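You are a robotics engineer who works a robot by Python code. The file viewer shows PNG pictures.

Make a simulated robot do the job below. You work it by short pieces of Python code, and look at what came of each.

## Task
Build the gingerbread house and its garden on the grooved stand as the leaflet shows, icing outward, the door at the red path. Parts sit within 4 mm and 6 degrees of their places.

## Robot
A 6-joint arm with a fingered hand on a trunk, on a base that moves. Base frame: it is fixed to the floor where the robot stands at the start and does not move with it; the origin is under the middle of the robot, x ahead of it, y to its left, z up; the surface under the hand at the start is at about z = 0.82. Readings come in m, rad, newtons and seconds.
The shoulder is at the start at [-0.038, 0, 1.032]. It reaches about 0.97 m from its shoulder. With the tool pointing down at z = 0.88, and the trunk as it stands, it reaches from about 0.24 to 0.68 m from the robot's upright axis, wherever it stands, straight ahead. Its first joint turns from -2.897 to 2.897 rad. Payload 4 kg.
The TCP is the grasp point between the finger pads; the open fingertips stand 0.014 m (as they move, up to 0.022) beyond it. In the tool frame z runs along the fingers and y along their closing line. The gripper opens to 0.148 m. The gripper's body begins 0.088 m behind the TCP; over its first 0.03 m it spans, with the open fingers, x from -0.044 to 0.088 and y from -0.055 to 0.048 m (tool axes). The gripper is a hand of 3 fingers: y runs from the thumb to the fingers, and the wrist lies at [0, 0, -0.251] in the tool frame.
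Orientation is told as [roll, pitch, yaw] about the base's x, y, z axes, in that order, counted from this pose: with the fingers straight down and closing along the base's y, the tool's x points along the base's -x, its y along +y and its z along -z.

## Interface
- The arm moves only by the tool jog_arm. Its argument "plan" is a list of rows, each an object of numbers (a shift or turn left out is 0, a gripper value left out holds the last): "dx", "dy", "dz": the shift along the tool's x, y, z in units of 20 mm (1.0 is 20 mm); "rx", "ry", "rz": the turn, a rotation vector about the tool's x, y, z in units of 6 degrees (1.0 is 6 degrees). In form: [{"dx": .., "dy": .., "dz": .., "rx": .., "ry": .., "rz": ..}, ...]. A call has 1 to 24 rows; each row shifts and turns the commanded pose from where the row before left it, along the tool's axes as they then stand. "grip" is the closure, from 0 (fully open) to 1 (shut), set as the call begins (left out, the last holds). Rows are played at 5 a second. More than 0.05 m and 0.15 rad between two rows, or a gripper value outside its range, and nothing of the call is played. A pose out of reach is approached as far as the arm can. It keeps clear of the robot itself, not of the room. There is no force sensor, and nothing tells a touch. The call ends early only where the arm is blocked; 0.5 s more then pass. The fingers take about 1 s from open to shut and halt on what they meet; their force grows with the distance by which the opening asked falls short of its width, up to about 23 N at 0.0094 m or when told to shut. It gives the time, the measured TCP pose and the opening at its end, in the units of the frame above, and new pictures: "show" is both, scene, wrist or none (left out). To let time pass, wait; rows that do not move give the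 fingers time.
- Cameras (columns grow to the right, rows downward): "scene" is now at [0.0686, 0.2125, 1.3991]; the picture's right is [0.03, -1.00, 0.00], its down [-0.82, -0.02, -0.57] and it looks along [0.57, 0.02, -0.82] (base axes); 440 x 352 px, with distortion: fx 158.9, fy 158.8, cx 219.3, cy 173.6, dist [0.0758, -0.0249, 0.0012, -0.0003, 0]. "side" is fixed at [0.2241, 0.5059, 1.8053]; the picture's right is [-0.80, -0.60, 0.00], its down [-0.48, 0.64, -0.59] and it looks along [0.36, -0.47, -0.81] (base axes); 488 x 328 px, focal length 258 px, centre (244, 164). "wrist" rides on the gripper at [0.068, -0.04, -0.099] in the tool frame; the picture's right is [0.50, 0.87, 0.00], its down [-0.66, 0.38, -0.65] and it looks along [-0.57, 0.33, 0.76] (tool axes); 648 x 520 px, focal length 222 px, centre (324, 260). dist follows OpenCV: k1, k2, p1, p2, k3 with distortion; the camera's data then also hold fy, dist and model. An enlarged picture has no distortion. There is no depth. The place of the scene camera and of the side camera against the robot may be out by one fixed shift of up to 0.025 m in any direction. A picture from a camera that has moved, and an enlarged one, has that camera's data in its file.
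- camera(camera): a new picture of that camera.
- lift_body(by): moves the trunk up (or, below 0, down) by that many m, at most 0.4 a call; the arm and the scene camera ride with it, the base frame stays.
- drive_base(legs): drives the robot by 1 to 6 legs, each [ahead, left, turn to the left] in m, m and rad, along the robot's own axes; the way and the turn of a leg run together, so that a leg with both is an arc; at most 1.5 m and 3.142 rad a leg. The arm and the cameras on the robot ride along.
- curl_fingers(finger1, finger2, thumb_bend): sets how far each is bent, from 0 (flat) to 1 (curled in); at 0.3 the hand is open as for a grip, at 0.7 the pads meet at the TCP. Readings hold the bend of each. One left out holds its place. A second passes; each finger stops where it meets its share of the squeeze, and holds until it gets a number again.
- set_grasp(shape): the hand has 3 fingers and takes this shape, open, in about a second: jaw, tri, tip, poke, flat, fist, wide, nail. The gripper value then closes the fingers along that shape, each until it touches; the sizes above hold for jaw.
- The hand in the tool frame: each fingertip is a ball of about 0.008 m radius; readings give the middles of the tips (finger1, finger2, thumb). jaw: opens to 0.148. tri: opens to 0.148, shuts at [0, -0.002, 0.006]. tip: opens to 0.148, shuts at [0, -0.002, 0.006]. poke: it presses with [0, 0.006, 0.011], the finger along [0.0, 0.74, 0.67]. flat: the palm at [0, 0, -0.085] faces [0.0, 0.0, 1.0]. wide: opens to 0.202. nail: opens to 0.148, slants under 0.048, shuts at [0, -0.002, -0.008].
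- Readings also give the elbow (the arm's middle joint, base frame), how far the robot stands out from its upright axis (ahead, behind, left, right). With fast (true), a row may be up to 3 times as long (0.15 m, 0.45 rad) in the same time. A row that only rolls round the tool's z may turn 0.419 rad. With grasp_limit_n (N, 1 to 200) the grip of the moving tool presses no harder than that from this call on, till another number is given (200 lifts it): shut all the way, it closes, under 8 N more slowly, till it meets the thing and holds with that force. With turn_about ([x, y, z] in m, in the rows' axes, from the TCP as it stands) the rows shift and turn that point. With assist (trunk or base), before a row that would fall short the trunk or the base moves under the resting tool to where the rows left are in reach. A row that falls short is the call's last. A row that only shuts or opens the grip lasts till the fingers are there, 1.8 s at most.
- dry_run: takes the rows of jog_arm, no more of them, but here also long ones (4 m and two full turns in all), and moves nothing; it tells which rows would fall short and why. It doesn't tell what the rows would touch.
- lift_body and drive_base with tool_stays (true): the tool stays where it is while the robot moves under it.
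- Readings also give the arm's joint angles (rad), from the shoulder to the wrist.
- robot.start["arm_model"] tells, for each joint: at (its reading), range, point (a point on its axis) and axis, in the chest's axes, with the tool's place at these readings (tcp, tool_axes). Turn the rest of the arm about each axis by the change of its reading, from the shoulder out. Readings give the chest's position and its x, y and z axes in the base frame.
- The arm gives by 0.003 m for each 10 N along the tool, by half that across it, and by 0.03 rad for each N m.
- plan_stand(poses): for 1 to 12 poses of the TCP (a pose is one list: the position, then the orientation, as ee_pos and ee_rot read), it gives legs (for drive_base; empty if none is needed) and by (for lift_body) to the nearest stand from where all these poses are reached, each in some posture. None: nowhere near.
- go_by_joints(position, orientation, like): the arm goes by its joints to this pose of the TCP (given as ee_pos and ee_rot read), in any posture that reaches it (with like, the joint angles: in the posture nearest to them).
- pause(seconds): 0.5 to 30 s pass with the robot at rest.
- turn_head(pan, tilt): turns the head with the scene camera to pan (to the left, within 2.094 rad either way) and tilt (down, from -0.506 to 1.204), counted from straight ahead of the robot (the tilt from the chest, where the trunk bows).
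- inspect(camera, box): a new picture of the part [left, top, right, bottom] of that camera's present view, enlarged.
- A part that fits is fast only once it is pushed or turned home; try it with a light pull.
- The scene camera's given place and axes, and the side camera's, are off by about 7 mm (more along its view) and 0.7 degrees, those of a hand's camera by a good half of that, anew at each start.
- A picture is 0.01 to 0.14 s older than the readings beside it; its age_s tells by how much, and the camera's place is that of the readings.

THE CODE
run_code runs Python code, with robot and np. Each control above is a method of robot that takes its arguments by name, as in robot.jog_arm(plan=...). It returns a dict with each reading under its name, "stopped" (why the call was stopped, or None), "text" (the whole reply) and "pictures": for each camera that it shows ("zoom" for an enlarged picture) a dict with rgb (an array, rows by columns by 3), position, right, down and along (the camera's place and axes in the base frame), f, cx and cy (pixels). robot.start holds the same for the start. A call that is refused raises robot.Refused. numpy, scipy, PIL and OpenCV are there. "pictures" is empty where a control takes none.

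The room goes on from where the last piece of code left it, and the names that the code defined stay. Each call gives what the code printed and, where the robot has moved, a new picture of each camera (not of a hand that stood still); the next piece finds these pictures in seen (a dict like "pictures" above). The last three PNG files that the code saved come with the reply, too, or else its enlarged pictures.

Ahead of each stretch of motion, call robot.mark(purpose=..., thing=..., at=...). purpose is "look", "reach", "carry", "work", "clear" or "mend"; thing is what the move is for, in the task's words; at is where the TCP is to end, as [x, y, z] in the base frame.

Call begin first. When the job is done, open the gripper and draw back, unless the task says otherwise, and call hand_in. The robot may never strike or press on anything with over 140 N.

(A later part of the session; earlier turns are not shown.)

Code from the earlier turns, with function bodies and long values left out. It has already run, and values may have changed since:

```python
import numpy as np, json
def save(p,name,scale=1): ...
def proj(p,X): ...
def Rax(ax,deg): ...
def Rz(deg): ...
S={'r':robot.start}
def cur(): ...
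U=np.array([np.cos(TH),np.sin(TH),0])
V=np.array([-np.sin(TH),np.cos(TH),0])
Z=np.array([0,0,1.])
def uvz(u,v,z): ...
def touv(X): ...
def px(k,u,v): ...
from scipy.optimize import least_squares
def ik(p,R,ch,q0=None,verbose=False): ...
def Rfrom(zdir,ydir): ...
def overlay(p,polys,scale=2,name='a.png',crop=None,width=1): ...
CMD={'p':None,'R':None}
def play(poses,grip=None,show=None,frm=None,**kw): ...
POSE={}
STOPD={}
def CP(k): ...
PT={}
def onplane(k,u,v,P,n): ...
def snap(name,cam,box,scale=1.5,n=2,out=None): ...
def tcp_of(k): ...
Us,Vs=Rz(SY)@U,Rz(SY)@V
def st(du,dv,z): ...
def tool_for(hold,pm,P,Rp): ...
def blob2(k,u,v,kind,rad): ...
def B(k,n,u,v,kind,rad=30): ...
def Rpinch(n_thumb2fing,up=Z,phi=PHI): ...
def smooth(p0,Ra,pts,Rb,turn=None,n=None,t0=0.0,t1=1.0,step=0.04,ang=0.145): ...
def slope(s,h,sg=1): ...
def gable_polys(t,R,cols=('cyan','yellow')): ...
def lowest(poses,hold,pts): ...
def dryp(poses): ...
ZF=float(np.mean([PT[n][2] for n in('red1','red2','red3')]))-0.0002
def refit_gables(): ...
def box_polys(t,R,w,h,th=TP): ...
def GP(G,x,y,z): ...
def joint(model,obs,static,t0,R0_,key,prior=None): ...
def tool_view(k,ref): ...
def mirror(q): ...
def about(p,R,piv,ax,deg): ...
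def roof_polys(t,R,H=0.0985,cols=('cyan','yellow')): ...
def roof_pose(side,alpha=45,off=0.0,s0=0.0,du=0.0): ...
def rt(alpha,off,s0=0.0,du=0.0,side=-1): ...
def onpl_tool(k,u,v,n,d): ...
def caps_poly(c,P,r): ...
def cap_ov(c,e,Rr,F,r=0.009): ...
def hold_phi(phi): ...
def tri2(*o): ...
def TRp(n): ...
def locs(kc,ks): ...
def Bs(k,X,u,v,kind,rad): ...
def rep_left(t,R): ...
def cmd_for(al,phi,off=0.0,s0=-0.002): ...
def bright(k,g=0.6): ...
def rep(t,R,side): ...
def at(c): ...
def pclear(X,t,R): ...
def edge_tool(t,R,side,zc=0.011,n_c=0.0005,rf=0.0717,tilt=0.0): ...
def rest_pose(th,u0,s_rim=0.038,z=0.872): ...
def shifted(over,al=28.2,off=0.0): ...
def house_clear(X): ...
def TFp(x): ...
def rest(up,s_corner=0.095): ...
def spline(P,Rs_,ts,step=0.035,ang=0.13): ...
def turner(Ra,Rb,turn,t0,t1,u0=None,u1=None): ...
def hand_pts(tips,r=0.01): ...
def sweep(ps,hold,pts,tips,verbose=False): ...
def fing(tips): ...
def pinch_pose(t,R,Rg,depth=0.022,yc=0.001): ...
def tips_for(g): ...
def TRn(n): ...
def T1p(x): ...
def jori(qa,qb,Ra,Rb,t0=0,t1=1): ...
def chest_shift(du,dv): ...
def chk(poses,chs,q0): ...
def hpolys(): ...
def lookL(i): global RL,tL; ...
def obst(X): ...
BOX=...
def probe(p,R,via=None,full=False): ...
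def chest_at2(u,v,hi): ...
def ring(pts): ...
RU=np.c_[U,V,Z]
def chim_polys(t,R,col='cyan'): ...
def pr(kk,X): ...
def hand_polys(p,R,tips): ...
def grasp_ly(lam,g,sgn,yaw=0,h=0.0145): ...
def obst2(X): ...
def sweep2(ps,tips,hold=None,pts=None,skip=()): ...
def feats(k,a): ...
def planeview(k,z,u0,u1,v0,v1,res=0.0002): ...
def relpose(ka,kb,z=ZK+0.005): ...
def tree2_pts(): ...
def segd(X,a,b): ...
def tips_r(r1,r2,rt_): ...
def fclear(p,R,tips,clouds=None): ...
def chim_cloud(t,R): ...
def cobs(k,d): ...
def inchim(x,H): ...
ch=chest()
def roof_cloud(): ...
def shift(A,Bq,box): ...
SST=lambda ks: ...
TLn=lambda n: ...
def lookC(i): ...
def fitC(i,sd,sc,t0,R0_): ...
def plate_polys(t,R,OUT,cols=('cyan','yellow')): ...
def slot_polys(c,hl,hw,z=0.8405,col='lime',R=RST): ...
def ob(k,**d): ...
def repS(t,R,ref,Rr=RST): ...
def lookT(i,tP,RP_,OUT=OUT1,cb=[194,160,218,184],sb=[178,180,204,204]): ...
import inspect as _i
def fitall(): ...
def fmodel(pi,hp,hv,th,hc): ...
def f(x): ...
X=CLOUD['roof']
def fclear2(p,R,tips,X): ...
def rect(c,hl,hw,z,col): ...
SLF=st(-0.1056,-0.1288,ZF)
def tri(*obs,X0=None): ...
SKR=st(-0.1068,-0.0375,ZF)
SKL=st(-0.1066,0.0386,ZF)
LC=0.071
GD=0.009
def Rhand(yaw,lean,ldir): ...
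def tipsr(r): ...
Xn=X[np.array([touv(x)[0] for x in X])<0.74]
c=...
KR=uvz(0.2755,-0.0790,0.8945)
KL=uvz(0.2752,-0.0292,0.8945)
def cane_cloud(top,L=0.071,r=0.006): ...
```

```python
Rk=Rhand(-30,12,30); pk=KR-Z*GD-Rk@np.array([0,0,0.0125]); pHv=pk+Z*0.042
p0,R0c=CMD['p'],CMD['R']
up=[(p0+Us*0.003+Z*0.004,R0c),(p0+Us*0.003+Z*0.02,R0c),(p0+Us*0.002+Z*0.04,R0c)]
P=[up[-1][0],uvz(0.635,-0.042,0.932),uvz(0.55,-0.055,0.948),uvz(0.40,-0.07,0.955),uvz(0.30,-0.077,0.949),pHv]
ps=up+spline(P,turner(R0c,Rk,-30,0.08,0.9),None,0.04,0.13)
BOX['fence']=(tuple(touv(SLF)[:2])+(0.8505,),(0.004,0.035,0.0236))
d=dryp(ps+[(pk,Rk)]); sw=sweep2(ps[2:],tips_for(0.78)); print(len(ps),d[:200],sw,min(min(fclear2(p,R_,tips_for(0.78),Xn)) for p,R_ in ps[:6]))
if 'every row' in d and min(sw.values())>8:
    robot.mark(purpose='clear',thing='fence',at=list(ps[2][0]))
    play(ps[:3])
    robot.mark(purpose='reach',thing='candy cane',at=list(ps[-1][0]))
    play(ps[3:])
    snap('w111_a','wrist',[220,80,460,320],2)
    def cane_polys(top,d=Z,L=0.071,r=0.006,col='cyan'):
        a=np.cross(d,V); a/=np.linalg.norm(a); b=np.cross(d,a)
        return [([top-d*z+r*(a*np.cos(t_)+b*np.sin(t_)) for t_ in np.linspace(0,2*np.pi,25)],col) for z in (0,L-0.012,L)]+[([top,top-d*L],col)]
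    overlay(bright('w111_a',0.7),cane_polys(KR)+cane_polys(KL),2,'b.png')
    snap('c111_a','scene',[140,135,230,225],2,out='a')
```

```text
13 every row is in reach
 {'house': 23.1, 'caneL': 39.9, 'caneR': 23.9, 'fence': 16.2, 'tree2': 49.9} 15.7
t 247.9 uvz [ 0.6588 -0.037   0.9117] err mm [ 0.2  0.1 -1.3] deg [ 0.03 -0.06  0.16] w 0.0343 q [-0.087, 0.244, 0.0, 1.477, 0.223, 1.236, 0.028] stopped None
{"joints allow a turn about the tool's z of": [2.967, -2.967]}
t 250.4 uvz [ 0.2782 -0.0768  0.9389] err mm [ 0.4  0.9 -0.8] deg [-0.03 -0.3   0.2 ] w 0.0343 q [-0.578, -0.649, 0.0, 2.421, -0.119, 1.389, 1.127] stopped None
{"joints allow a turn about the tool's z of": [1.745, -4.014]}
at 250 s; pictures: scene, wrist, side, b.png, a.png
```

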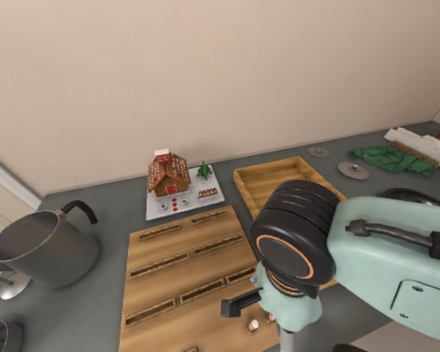

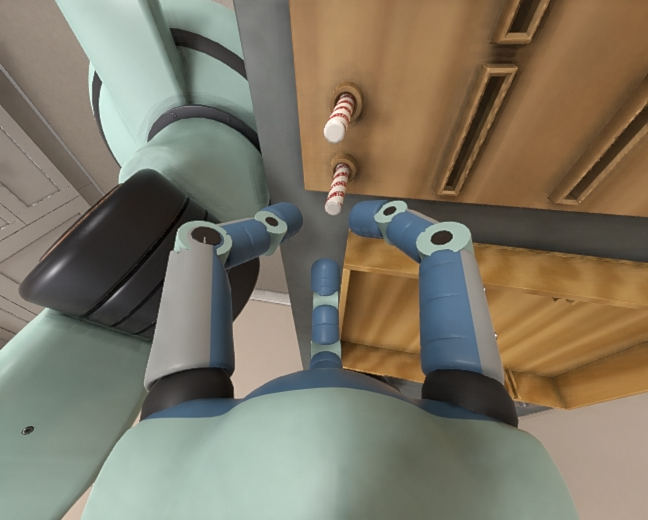

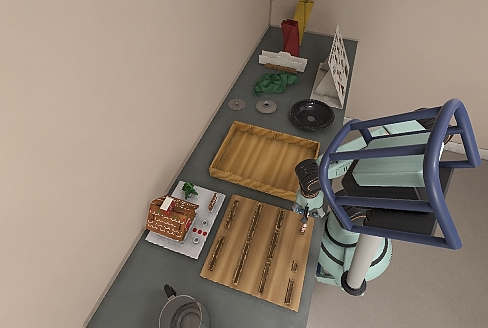

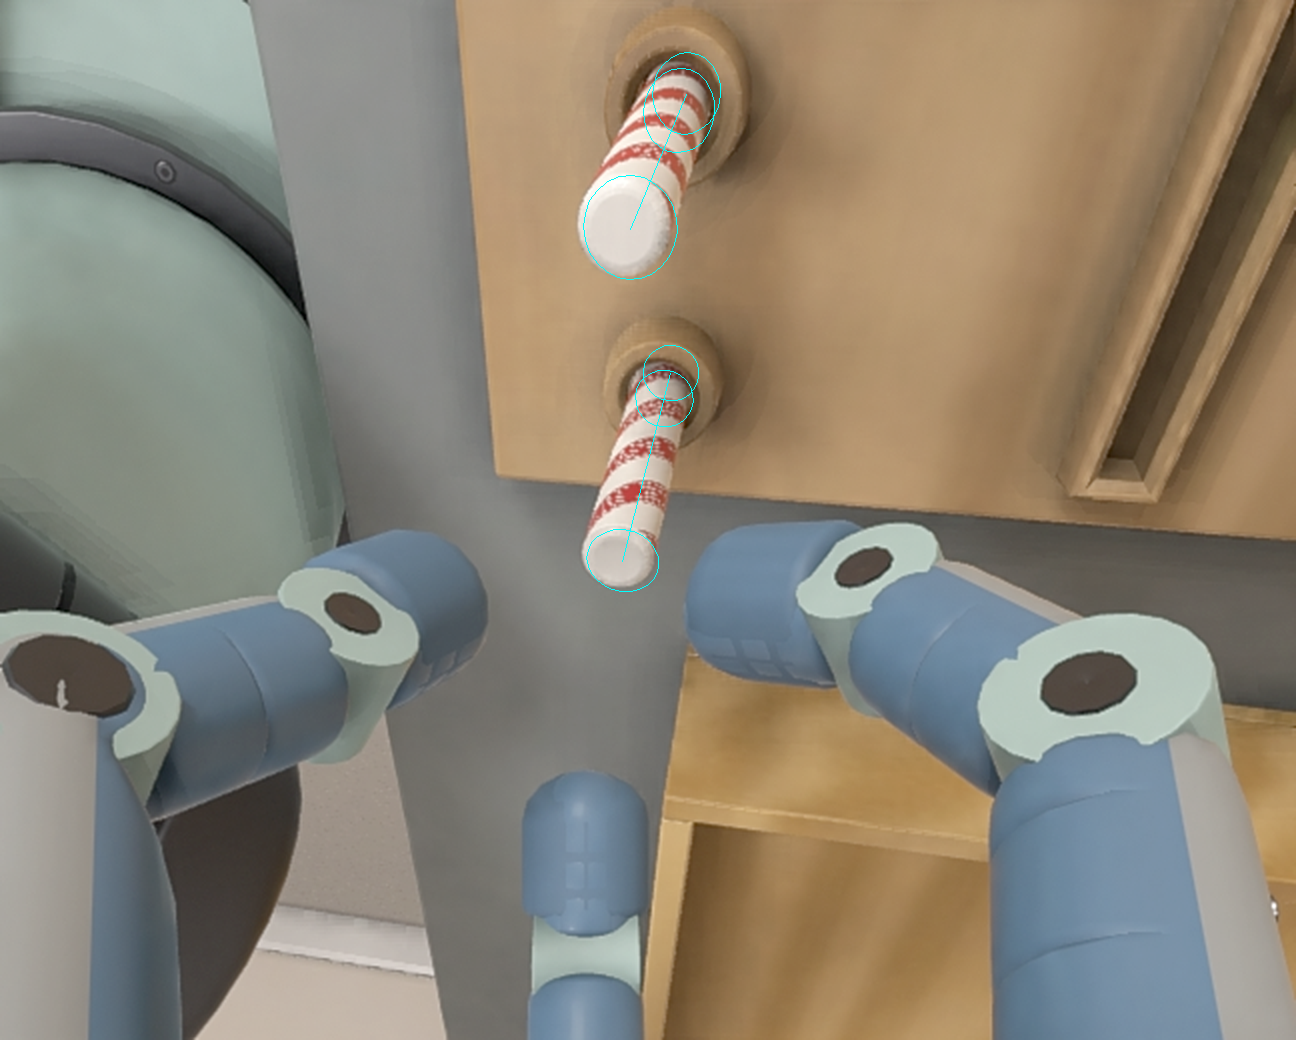

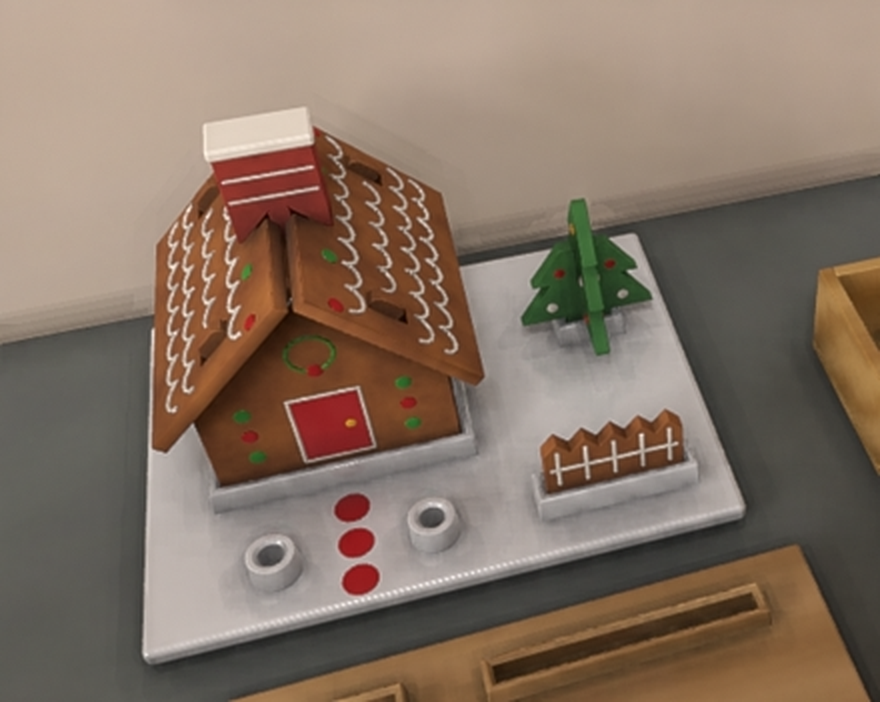

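```python
KR=uvz(0.2750,-0.0790,0.8945); KL=uvz(0.2746,-0.0292,0.8945)
pk=KR-Z*GD-Rk@np.array([0,0,0.0125]); pB=pk-U*0.0003-V*0.0008+Z*0.0005
robot.mark(purpose='reach',thing='candy cane',at=list(pB))
p0=CMD['p']
ps=[(p0+(pB-p0)*s,Rk) for s in (0.2,0.42,0.64,0.84,0.96,1.0)]
play(ps)
snap('w112_a','wrist',[250,140,420,310],2); overlay(bright('w112_a',0.7),cane_polys(KR),2,'b.png')
snap('s112_k','side',[290,205,320,240],2.5,n=3); save(bright('s112_k',0.9),'c.png',2.5)
p,Rt=cur(); print('grip point in tool',(Rt.T@(KR-Z*GD-p)*1000).round(1))
```

```text
t 251.9 uvz [ 0.277  -0.0772  0.8966] err mm [ 0.1  1.3 -1.6] deg [-0.07 -0.02  0.27] w 0.0343 q [-0.545, -0.6, 0.0, 2.515, -0.12, 1.246, 1.11] stopped None
{"joints allow a turn about the tool's z of": [1.92, -4.014]}
grip point in tool [-0.5  0.3 11.4]
at 252 s; pictures: scene, wrist, side, b.png, c.png
```

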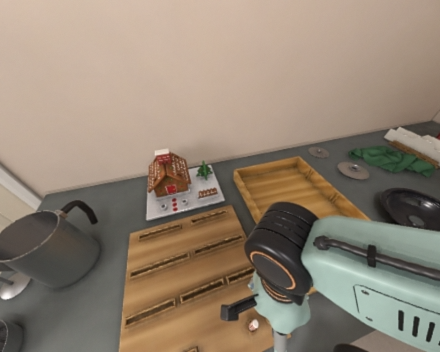

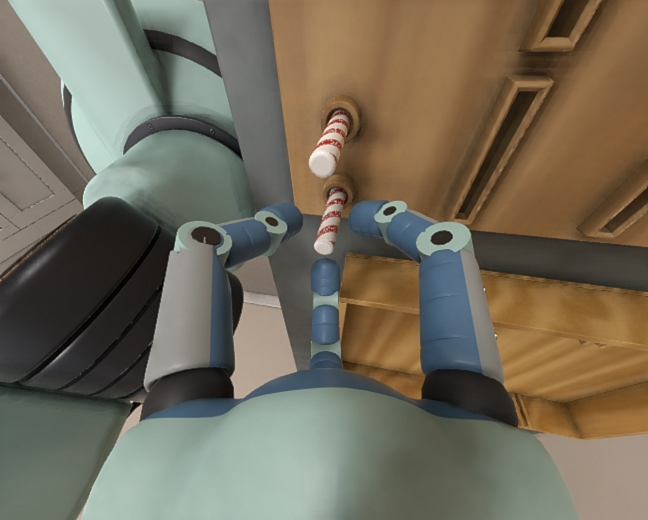

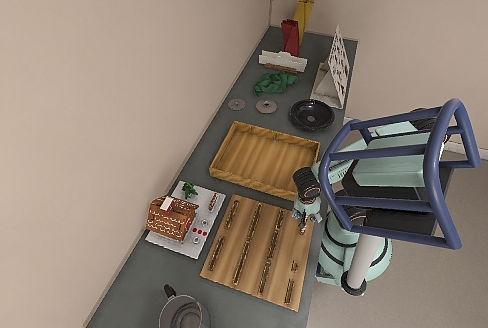

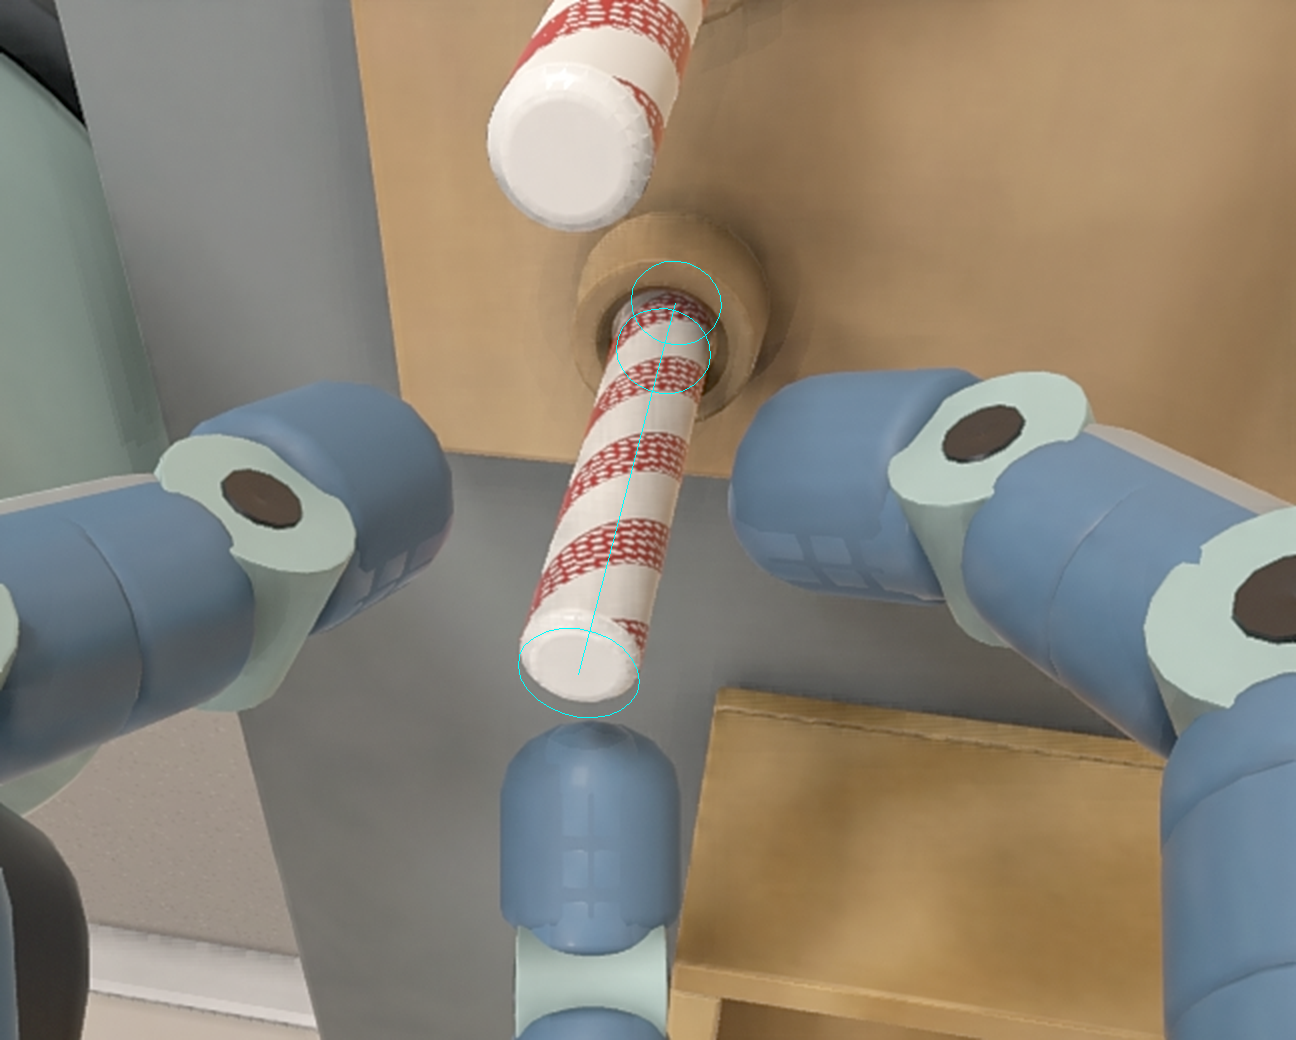

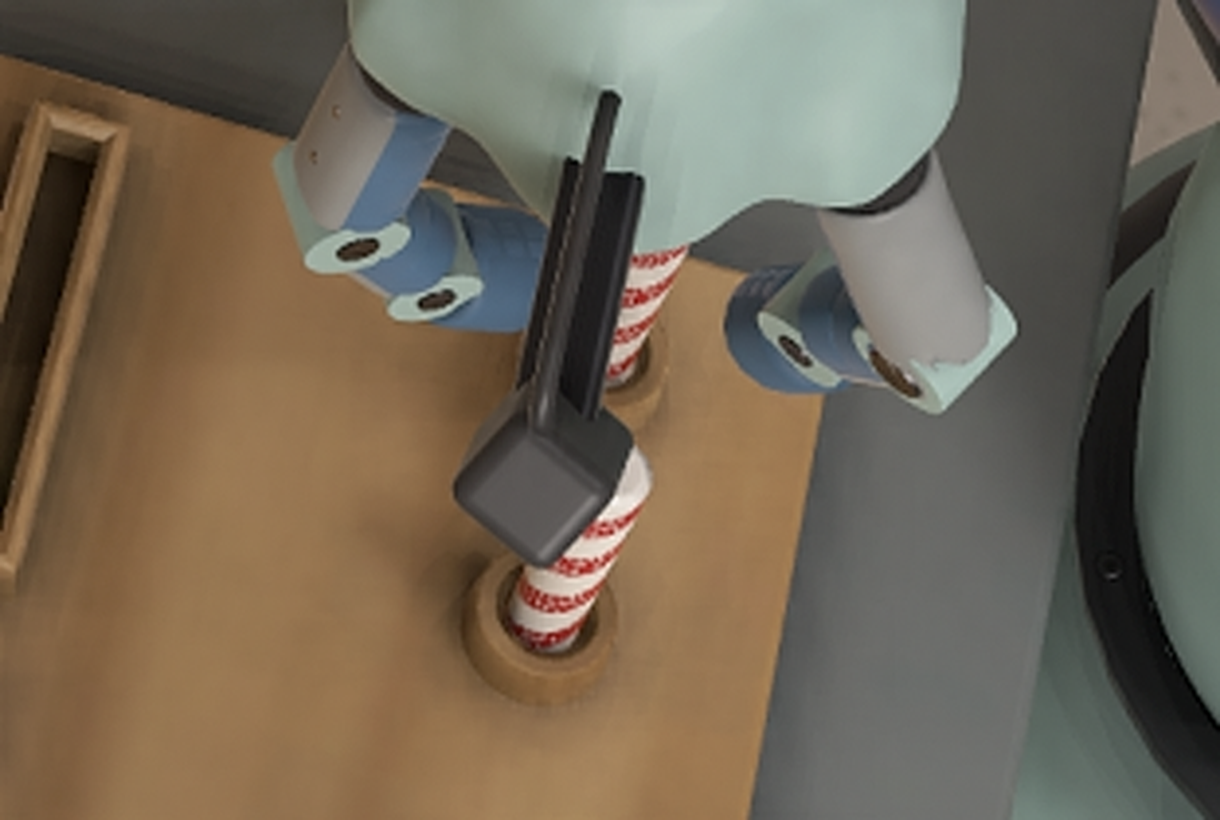

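```python
a,e=tri(('w111_a',(620,561)),('w112_a',(581,666))); print(touv(a),e)
b,e=tri(('w111_a',(624,229)),('w112_a',(566,156))); print(touv(b),e)
p,Rt=tcp_of('w112_a'); print('top in tool',(Rt.T@(a-p)*1000).round(1),'axis at sphere level',(Rt.T@(a-Z*GD-p)*1000).round(1))
p,Rt=cur(); print('top in tool',(Rt.T@(a-p)*1000).round(1))
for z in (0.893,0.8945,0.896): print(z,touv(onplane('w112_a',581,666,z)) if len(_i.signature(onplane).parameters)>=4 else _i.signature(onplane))
```

```text
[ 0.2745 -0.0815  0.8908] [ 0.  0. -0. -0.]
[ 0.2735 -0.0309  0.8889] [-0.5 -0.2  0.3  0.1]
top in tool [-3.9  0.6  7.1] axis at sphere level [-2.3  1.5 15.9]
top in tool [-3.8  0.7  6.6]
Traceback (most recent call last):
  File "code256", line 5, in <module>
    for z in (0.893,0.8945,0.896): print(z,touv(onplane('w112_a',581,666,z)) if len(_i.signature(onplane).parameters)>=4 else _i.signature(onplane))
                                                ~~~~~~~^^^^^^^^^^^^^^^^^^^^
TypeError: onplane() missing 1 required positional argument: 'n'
at 252 s; pictures: none, as the robot has not moved
```

```python
robot.mark(purpose='reach',thing='candy cane',at=list(CMD['p']))
play([(CMD['p'],CMD['R'])],grip=1.0,grasp_limit_n=6)
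print(S['r']['bend'],S['r']['fingertips'])
snap('w113_a','wrist',[250,140,420,310],2); overlay(bright('w113_a',0.7),cane_polys(KR-Z*0.0015),2,'b.png')
```

```text
t 253.6 uvz [ 0.277  -0.0772  0.8966] err mm [ 0.1  1.3 -1.6] deg [-0.07 -0.02  0.27] w 0.0103 q [-0.545, -0.6, 0.0, 2.515, -0.12, 1.246, 1.11] stopped None
{"joints allow a turn about the tool's z of": [1.92, -4.014]}
[0.69, 0.67, 0.68] [[0.009, 0.0053, 0.0058], [-0.0125, 0.0069, 0.0046], [0.0002, -0.0118, 0.0052]]
at 254 s; pictures: scene, wrist, side, b.png
```

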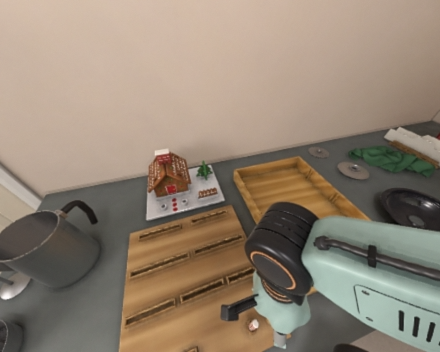

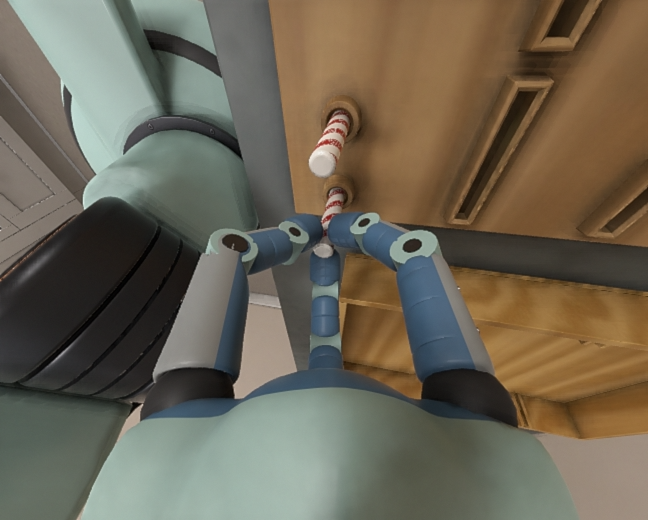

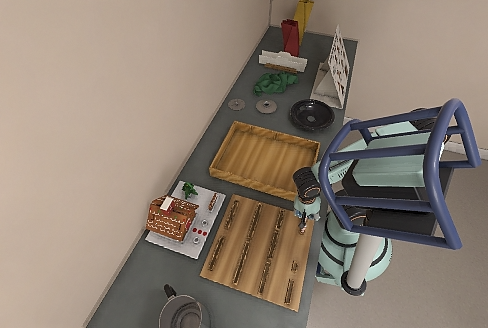

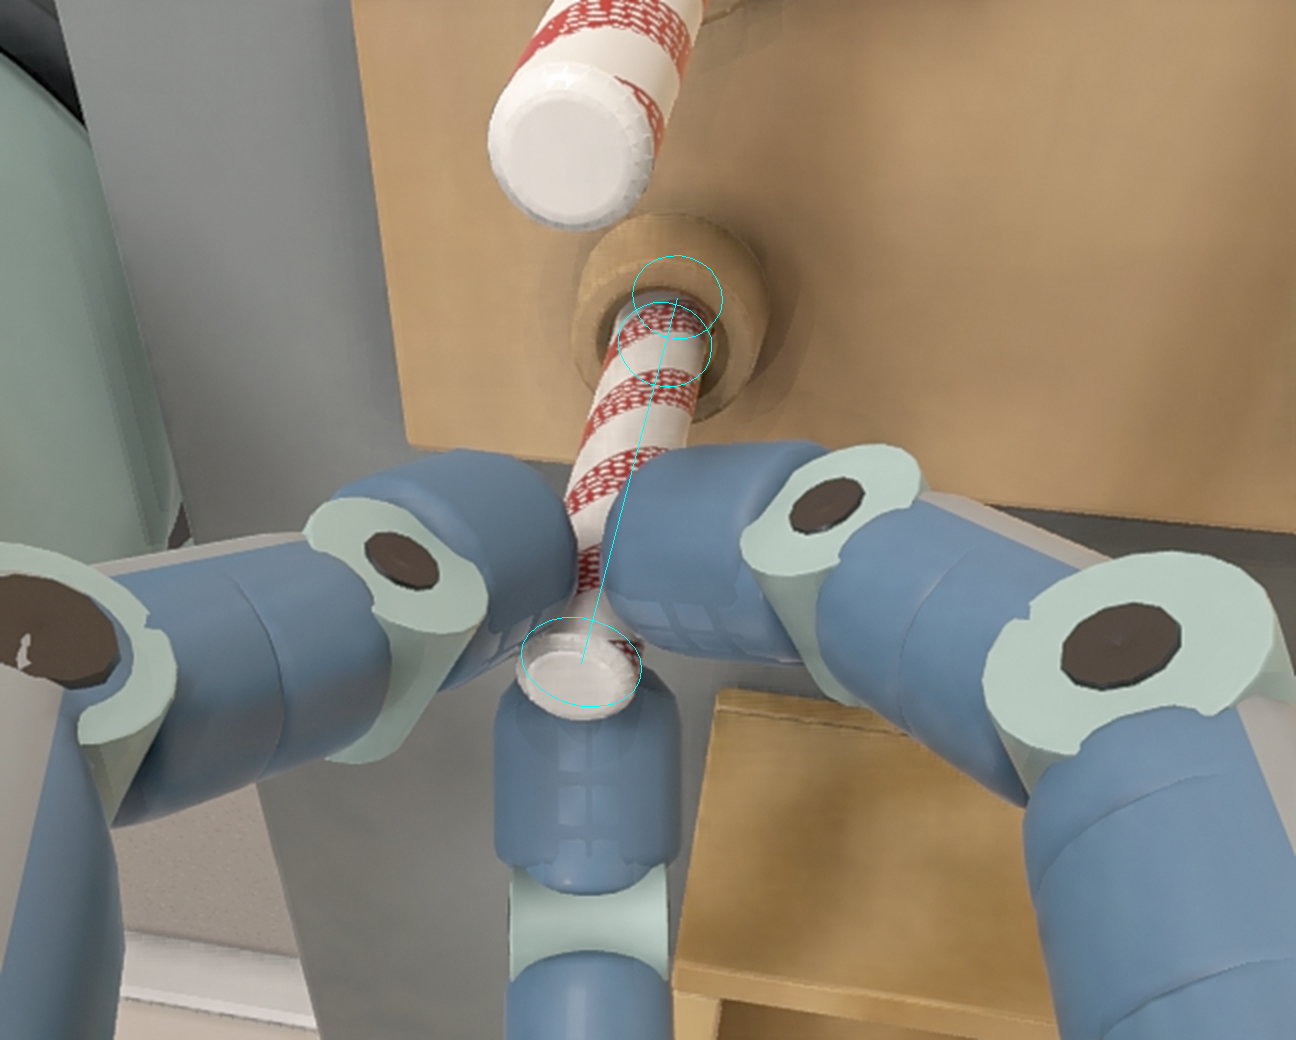

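```python
p0,R0c=CMD['p'],CMD['R']
robot.mark(purpose='carry',thing='candy cane',at=list(p0+Z*0.032))
play([(p0+Z*h,R0c) for h in (0.005,0.012,0.021,0.032)])
print(S['r']['bend'],S['r']['fingertips'])
p,Rt=cur()
snap('w114_a','wrist',[250,140,420,310],2); overlay(bright('w114_a',0.7),cane_polys(KR+Z*0.032),2,'b.png')
snap('s114_k','side',[290,205,320,240],2.5,n=3); save(bright('s114_k',0.9),'c.png',2.5)
```

```text
t 254.9 uvz [ 0.2765 -0.0778  0.9301] err mm [-0.5  0.7 -0.1] deg [ 0.03 -0.07  0.27] w 0.0096 q [-0.564, -0.641, 0.0, 2.442, -0.117, 1.361, 1.115] stopped None
{"joints allow a turn about the tool's z of": [1.745, -4.014]}
[0.69, 0.67, 0.68] [[0.009, 0.0053, 0.0058], [-0.0125, 0.0069, 0.0046], [0.0002, -0.0118, 0.0052]]
at 255 s; pictures: scene, wrist, side, b.png, c.png
```

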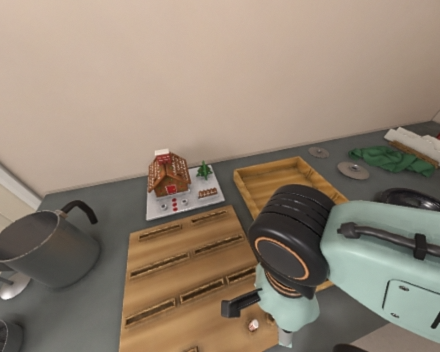

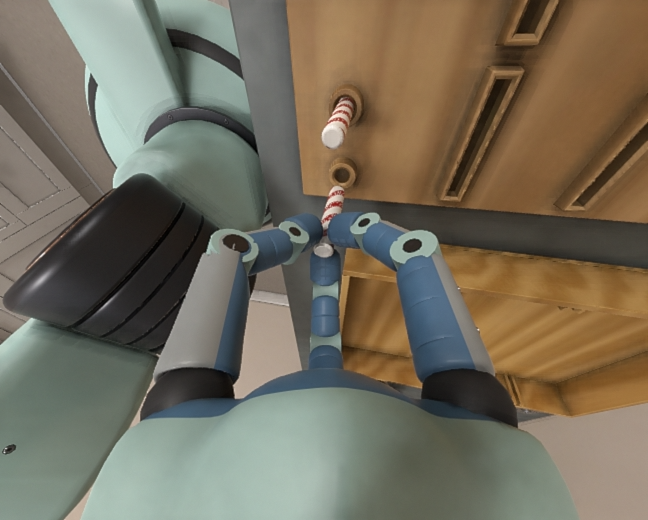

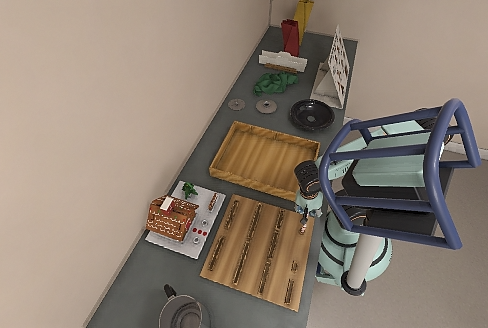

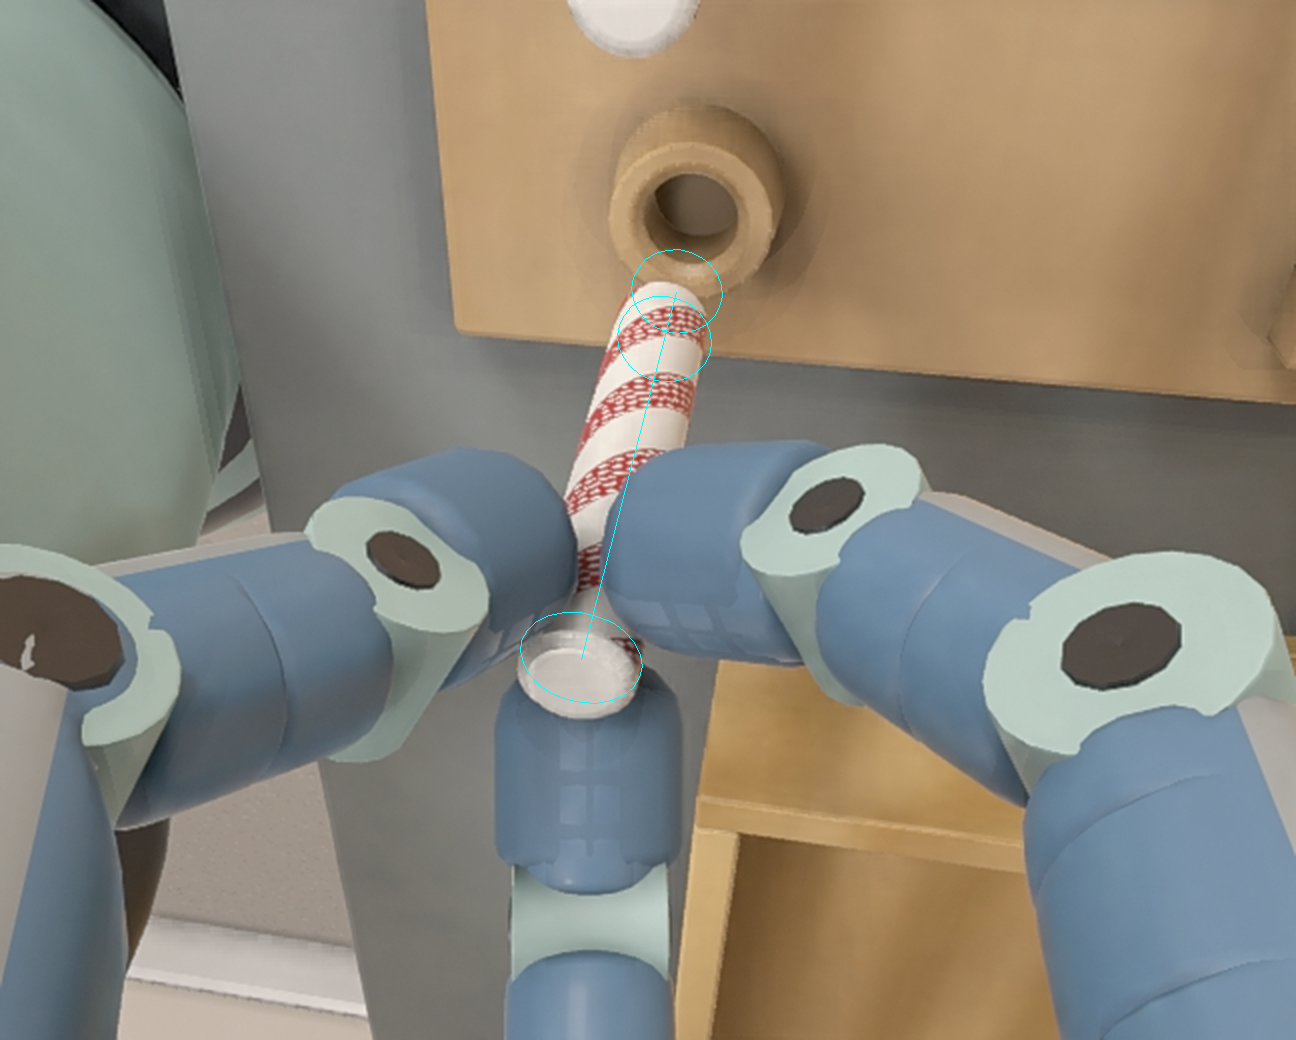

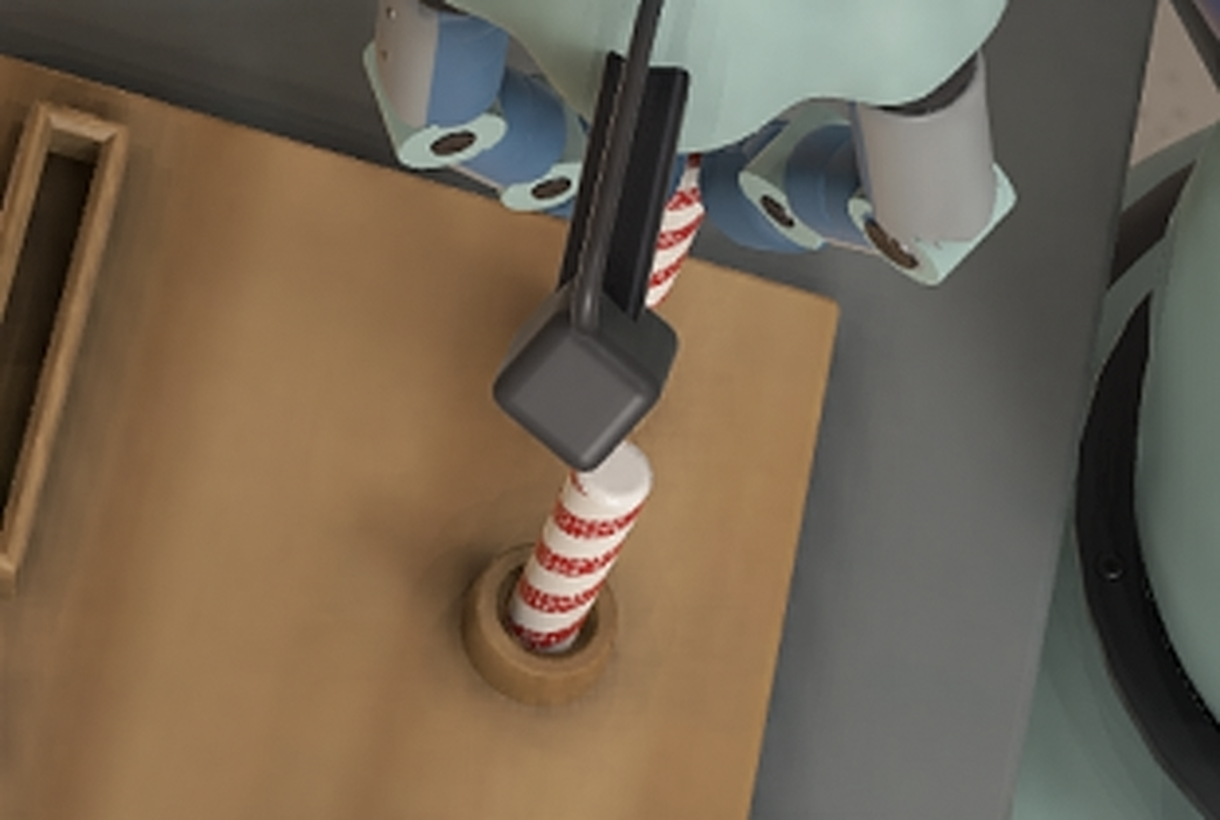

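```python
p,Rt=cur()
top=KR+Z*0.0335-V*0.0012-U*0.0004; LC=0.0695
HK=(Rt.T@(top-Z*LC-p),Rt.T@RU)      # origin: the cane's bottom centre
CT=2.0
def Rcane(turn,ct=CT): return Rax(np.cross(Z,-U),ct)@Rz(turn)@RU
pH,RH=tool_for(HK,[0,0,0],SKL+Z*0.026-U*0.007,Rcane(150))
p0,R0c=CMD['p'],CMD['R']
P=[p0,uvz(0.30,-0.075,0.948),uvz(0.40,-0.035,0.955),uvz(0.52,0.06,0.95),uvz(0.605,0.128,0.938),pH]
ps=spline(P,turner(R0c,RH,150,0.04,0.86),None,0.036,0.135)
tp=S['r']['fingertips']
ptsK=[[0.006*np.cos(a),0.006*np.sin(a),z] for a in np.arange(0,6.28,1.05) for z in (0,0.035,0.0695)]
d=dryp(ps); sw=sweep2(ps,tp,HK,ptsK,skip=('caneR',)); print(len(ps),d[:200],sw)
print([min(fclear2(p_,R_,tp,Xn)) for p_,R_ in ps[-4:]], touv(pH))
for h in (0.026,0.018,0.01,0.003): print(h,fclear2(*tool_for(HK,[0,0,0],SKL+Z*h,Rcane(150)),tp,Xn))
```

```text
22 every row is in reach
 {'house': 19.7, 'low': 29.4, 'caneL': 40.2}
[85.4, 75.2, 49.5, 16.7] [0.6421 0.1389 0.9245]
0.026 [36.9, 15.3, 9.8]
0.018 [38.1, 12.3, 9.6]
0.01 [39.6, 10.2, 10.8]
0.003 [41.4, 9.4, 12.8]
at 255 s; pictures: scene, wrist, side
```

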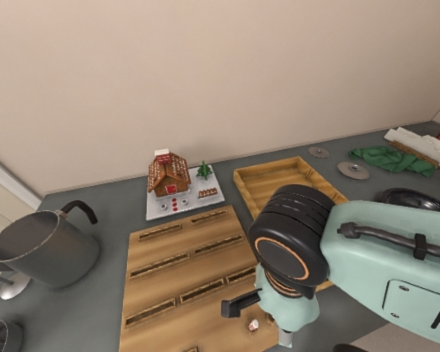

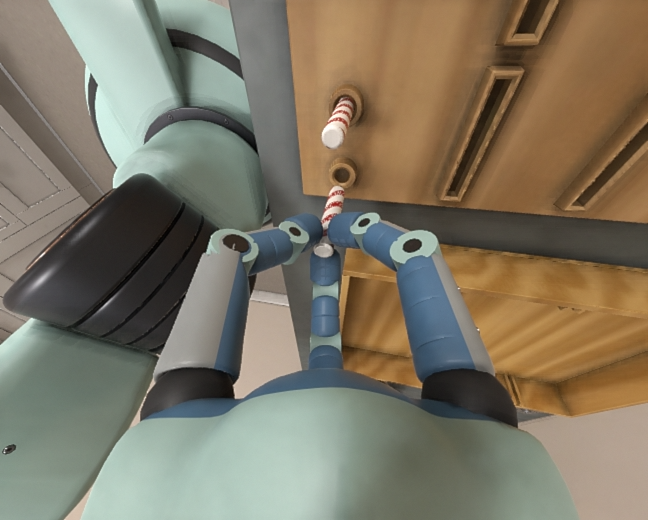

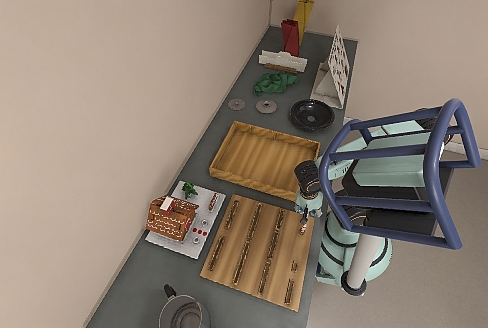

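```python
def lookK(i,cb=[154,188,196,220],sb=[184,222,214,252],wb=[250,120,420,290]):
    snap('c%d_b'%i,'scene',cb,2.5,n=3); snap('s%d_b'%i,'side',sb,2.5,n=3)
    if wb: snap('w%d_a'%i,'wrist',wb,2)
    STOPD[('side',POSE['s%d_b'%i]['stop'])]=STOPD[('side',POSE['s81_b']['stop'])]; STOPD[('scene',POSE['c%d_b'%i]['stop'])]=STOPD[('scene',POSE['c91_a']['stop'])]
def circ(c,r,z,col): return ([np.r_[(c+r*(U*np.cos(a)+V*np.sin(a)))[:2],z] for a in np.linspace(0,2*np.pi,33)],col)
def sock_polys(c,col='lime'): return [circ(c,0.0068,0.8395,col),circ(c,0.0125,0.8405,col)]
lookK(115,wb=None)
overlay(bright('c115_b',0.9),sock_polys(SKL)+sock_polys(SKR),2.5,'a.png'); overlay(bright('s115_b',0.9),sock_polys(SKL)+sock_polys(SKR),2.5,'b.png')
```

```text
at 255 s; pictures: a.png, b.png
```

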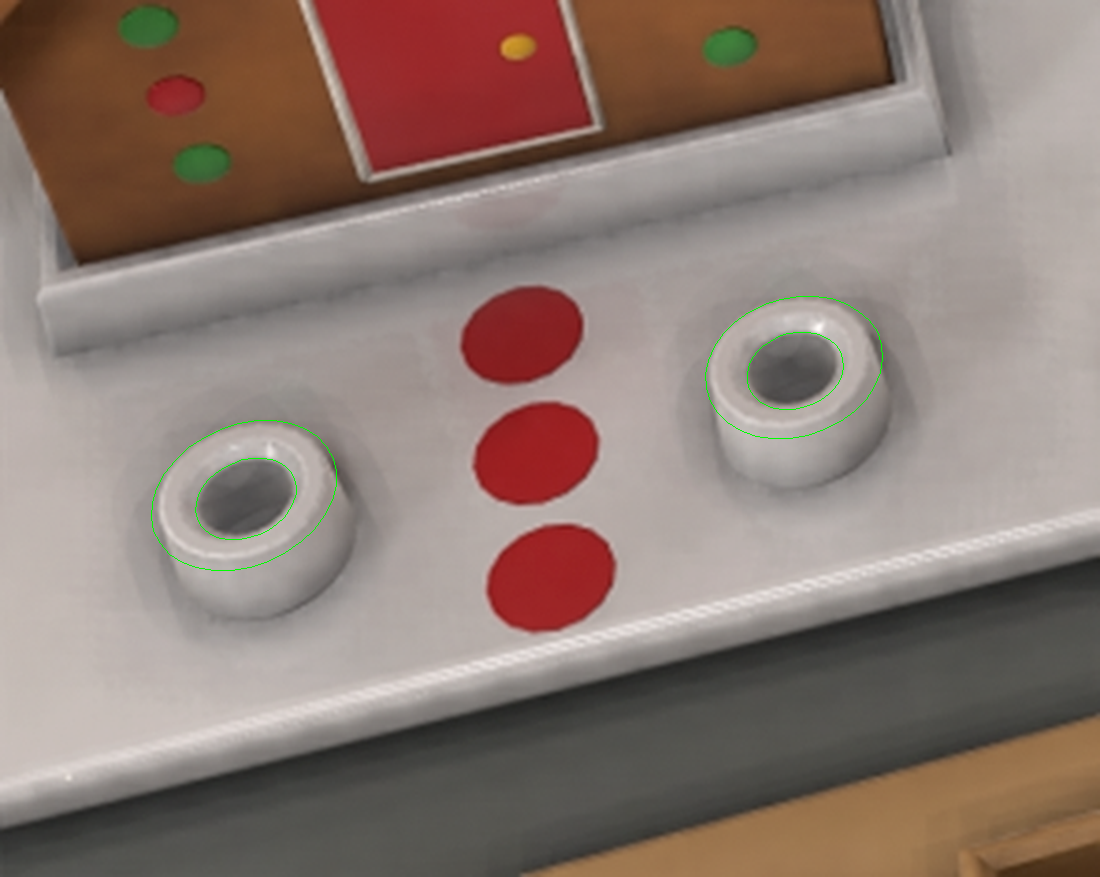

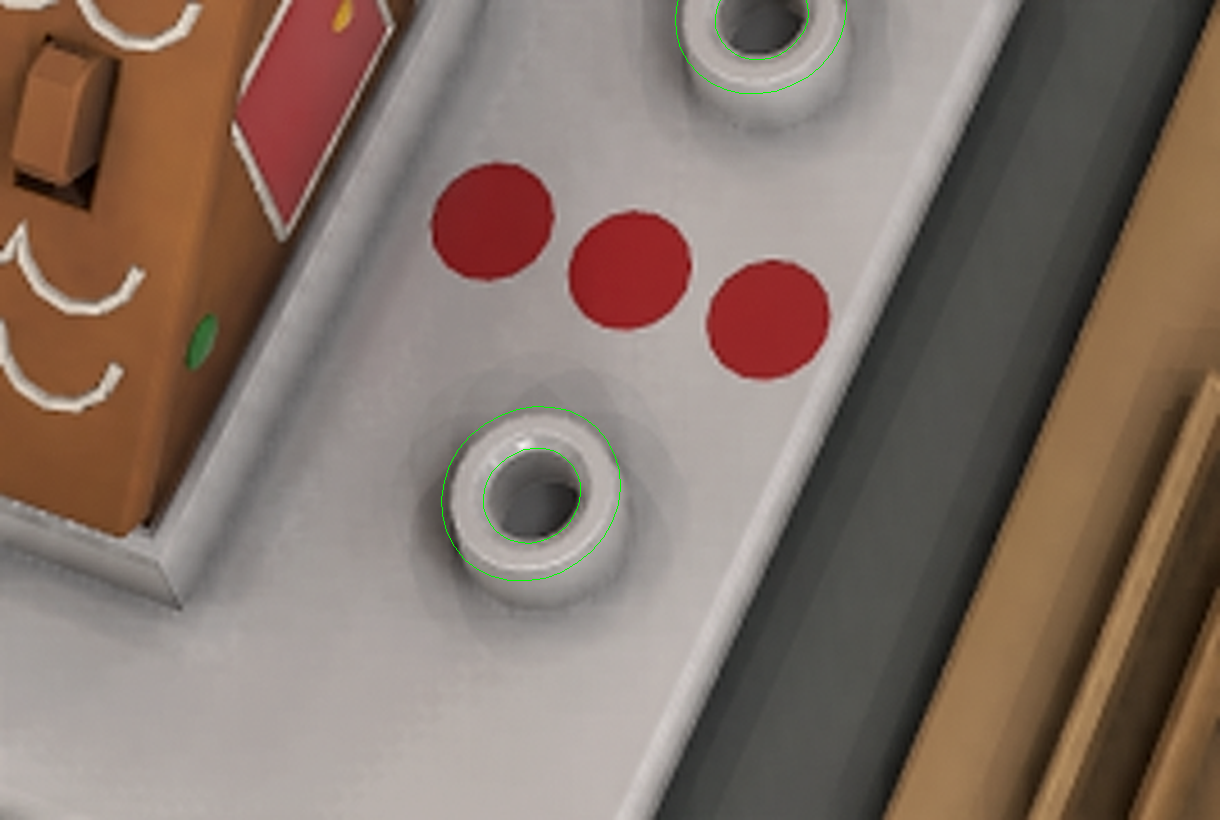

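```python
ps2=ps[:-1]+[(ps[-2][0]+(ps[-1][0]-ps[-2][0])*0.65,ps[-1][1]),ps[-1]]
robot.mark(purpose='carry',thing='candy cane',at=list(pH))
play(ps2); print(S['r']['fingertips'])
p,Rt=cur(); tP=p+Rt@HK[0]; RP_=Rt@HK[1]
CBL=[146,180,184,220]; SBL=[180,218,214,254]
lookK(116,CBL,SBL)
def showK(i,tP,RP_,sk):
    pl=cane_polys(tP+RP_[:,2]*LC,RP_[:,2],LC)+sock_polys(sk)
    overlay(bright('c%d_b'%i,0.9),pl,2.5,'a.png'); overlay(bright('s%d_b'%i,0.9),pl,2.5,'b.png'); overlay(bright('w%d_a'%i,0.8),pl,2,'c.png')
showK(116,tP,RP_,SKL)
```

```text
t 259.9 uvz [0.6412 0.1373 0.9242] err mm [-0.9 -1.6 -0.3] deg [-0.35  0.18  0.04] w 0.0108 q [-0.623, 0.236, 0.0, 1.517, -0.314, 1.026, -1.368] stopped None
{"joints allow a turn about the tool's z of": [4.363, -1.571]}
[[0.01, 0.0055, 0.0057], [-0.0124, 0.007, 0.0047], [0.0002, -0.0118, 0.0052]]
at 260 s; pictures: scene, wrist, side, a.png, b.png, c.png
```

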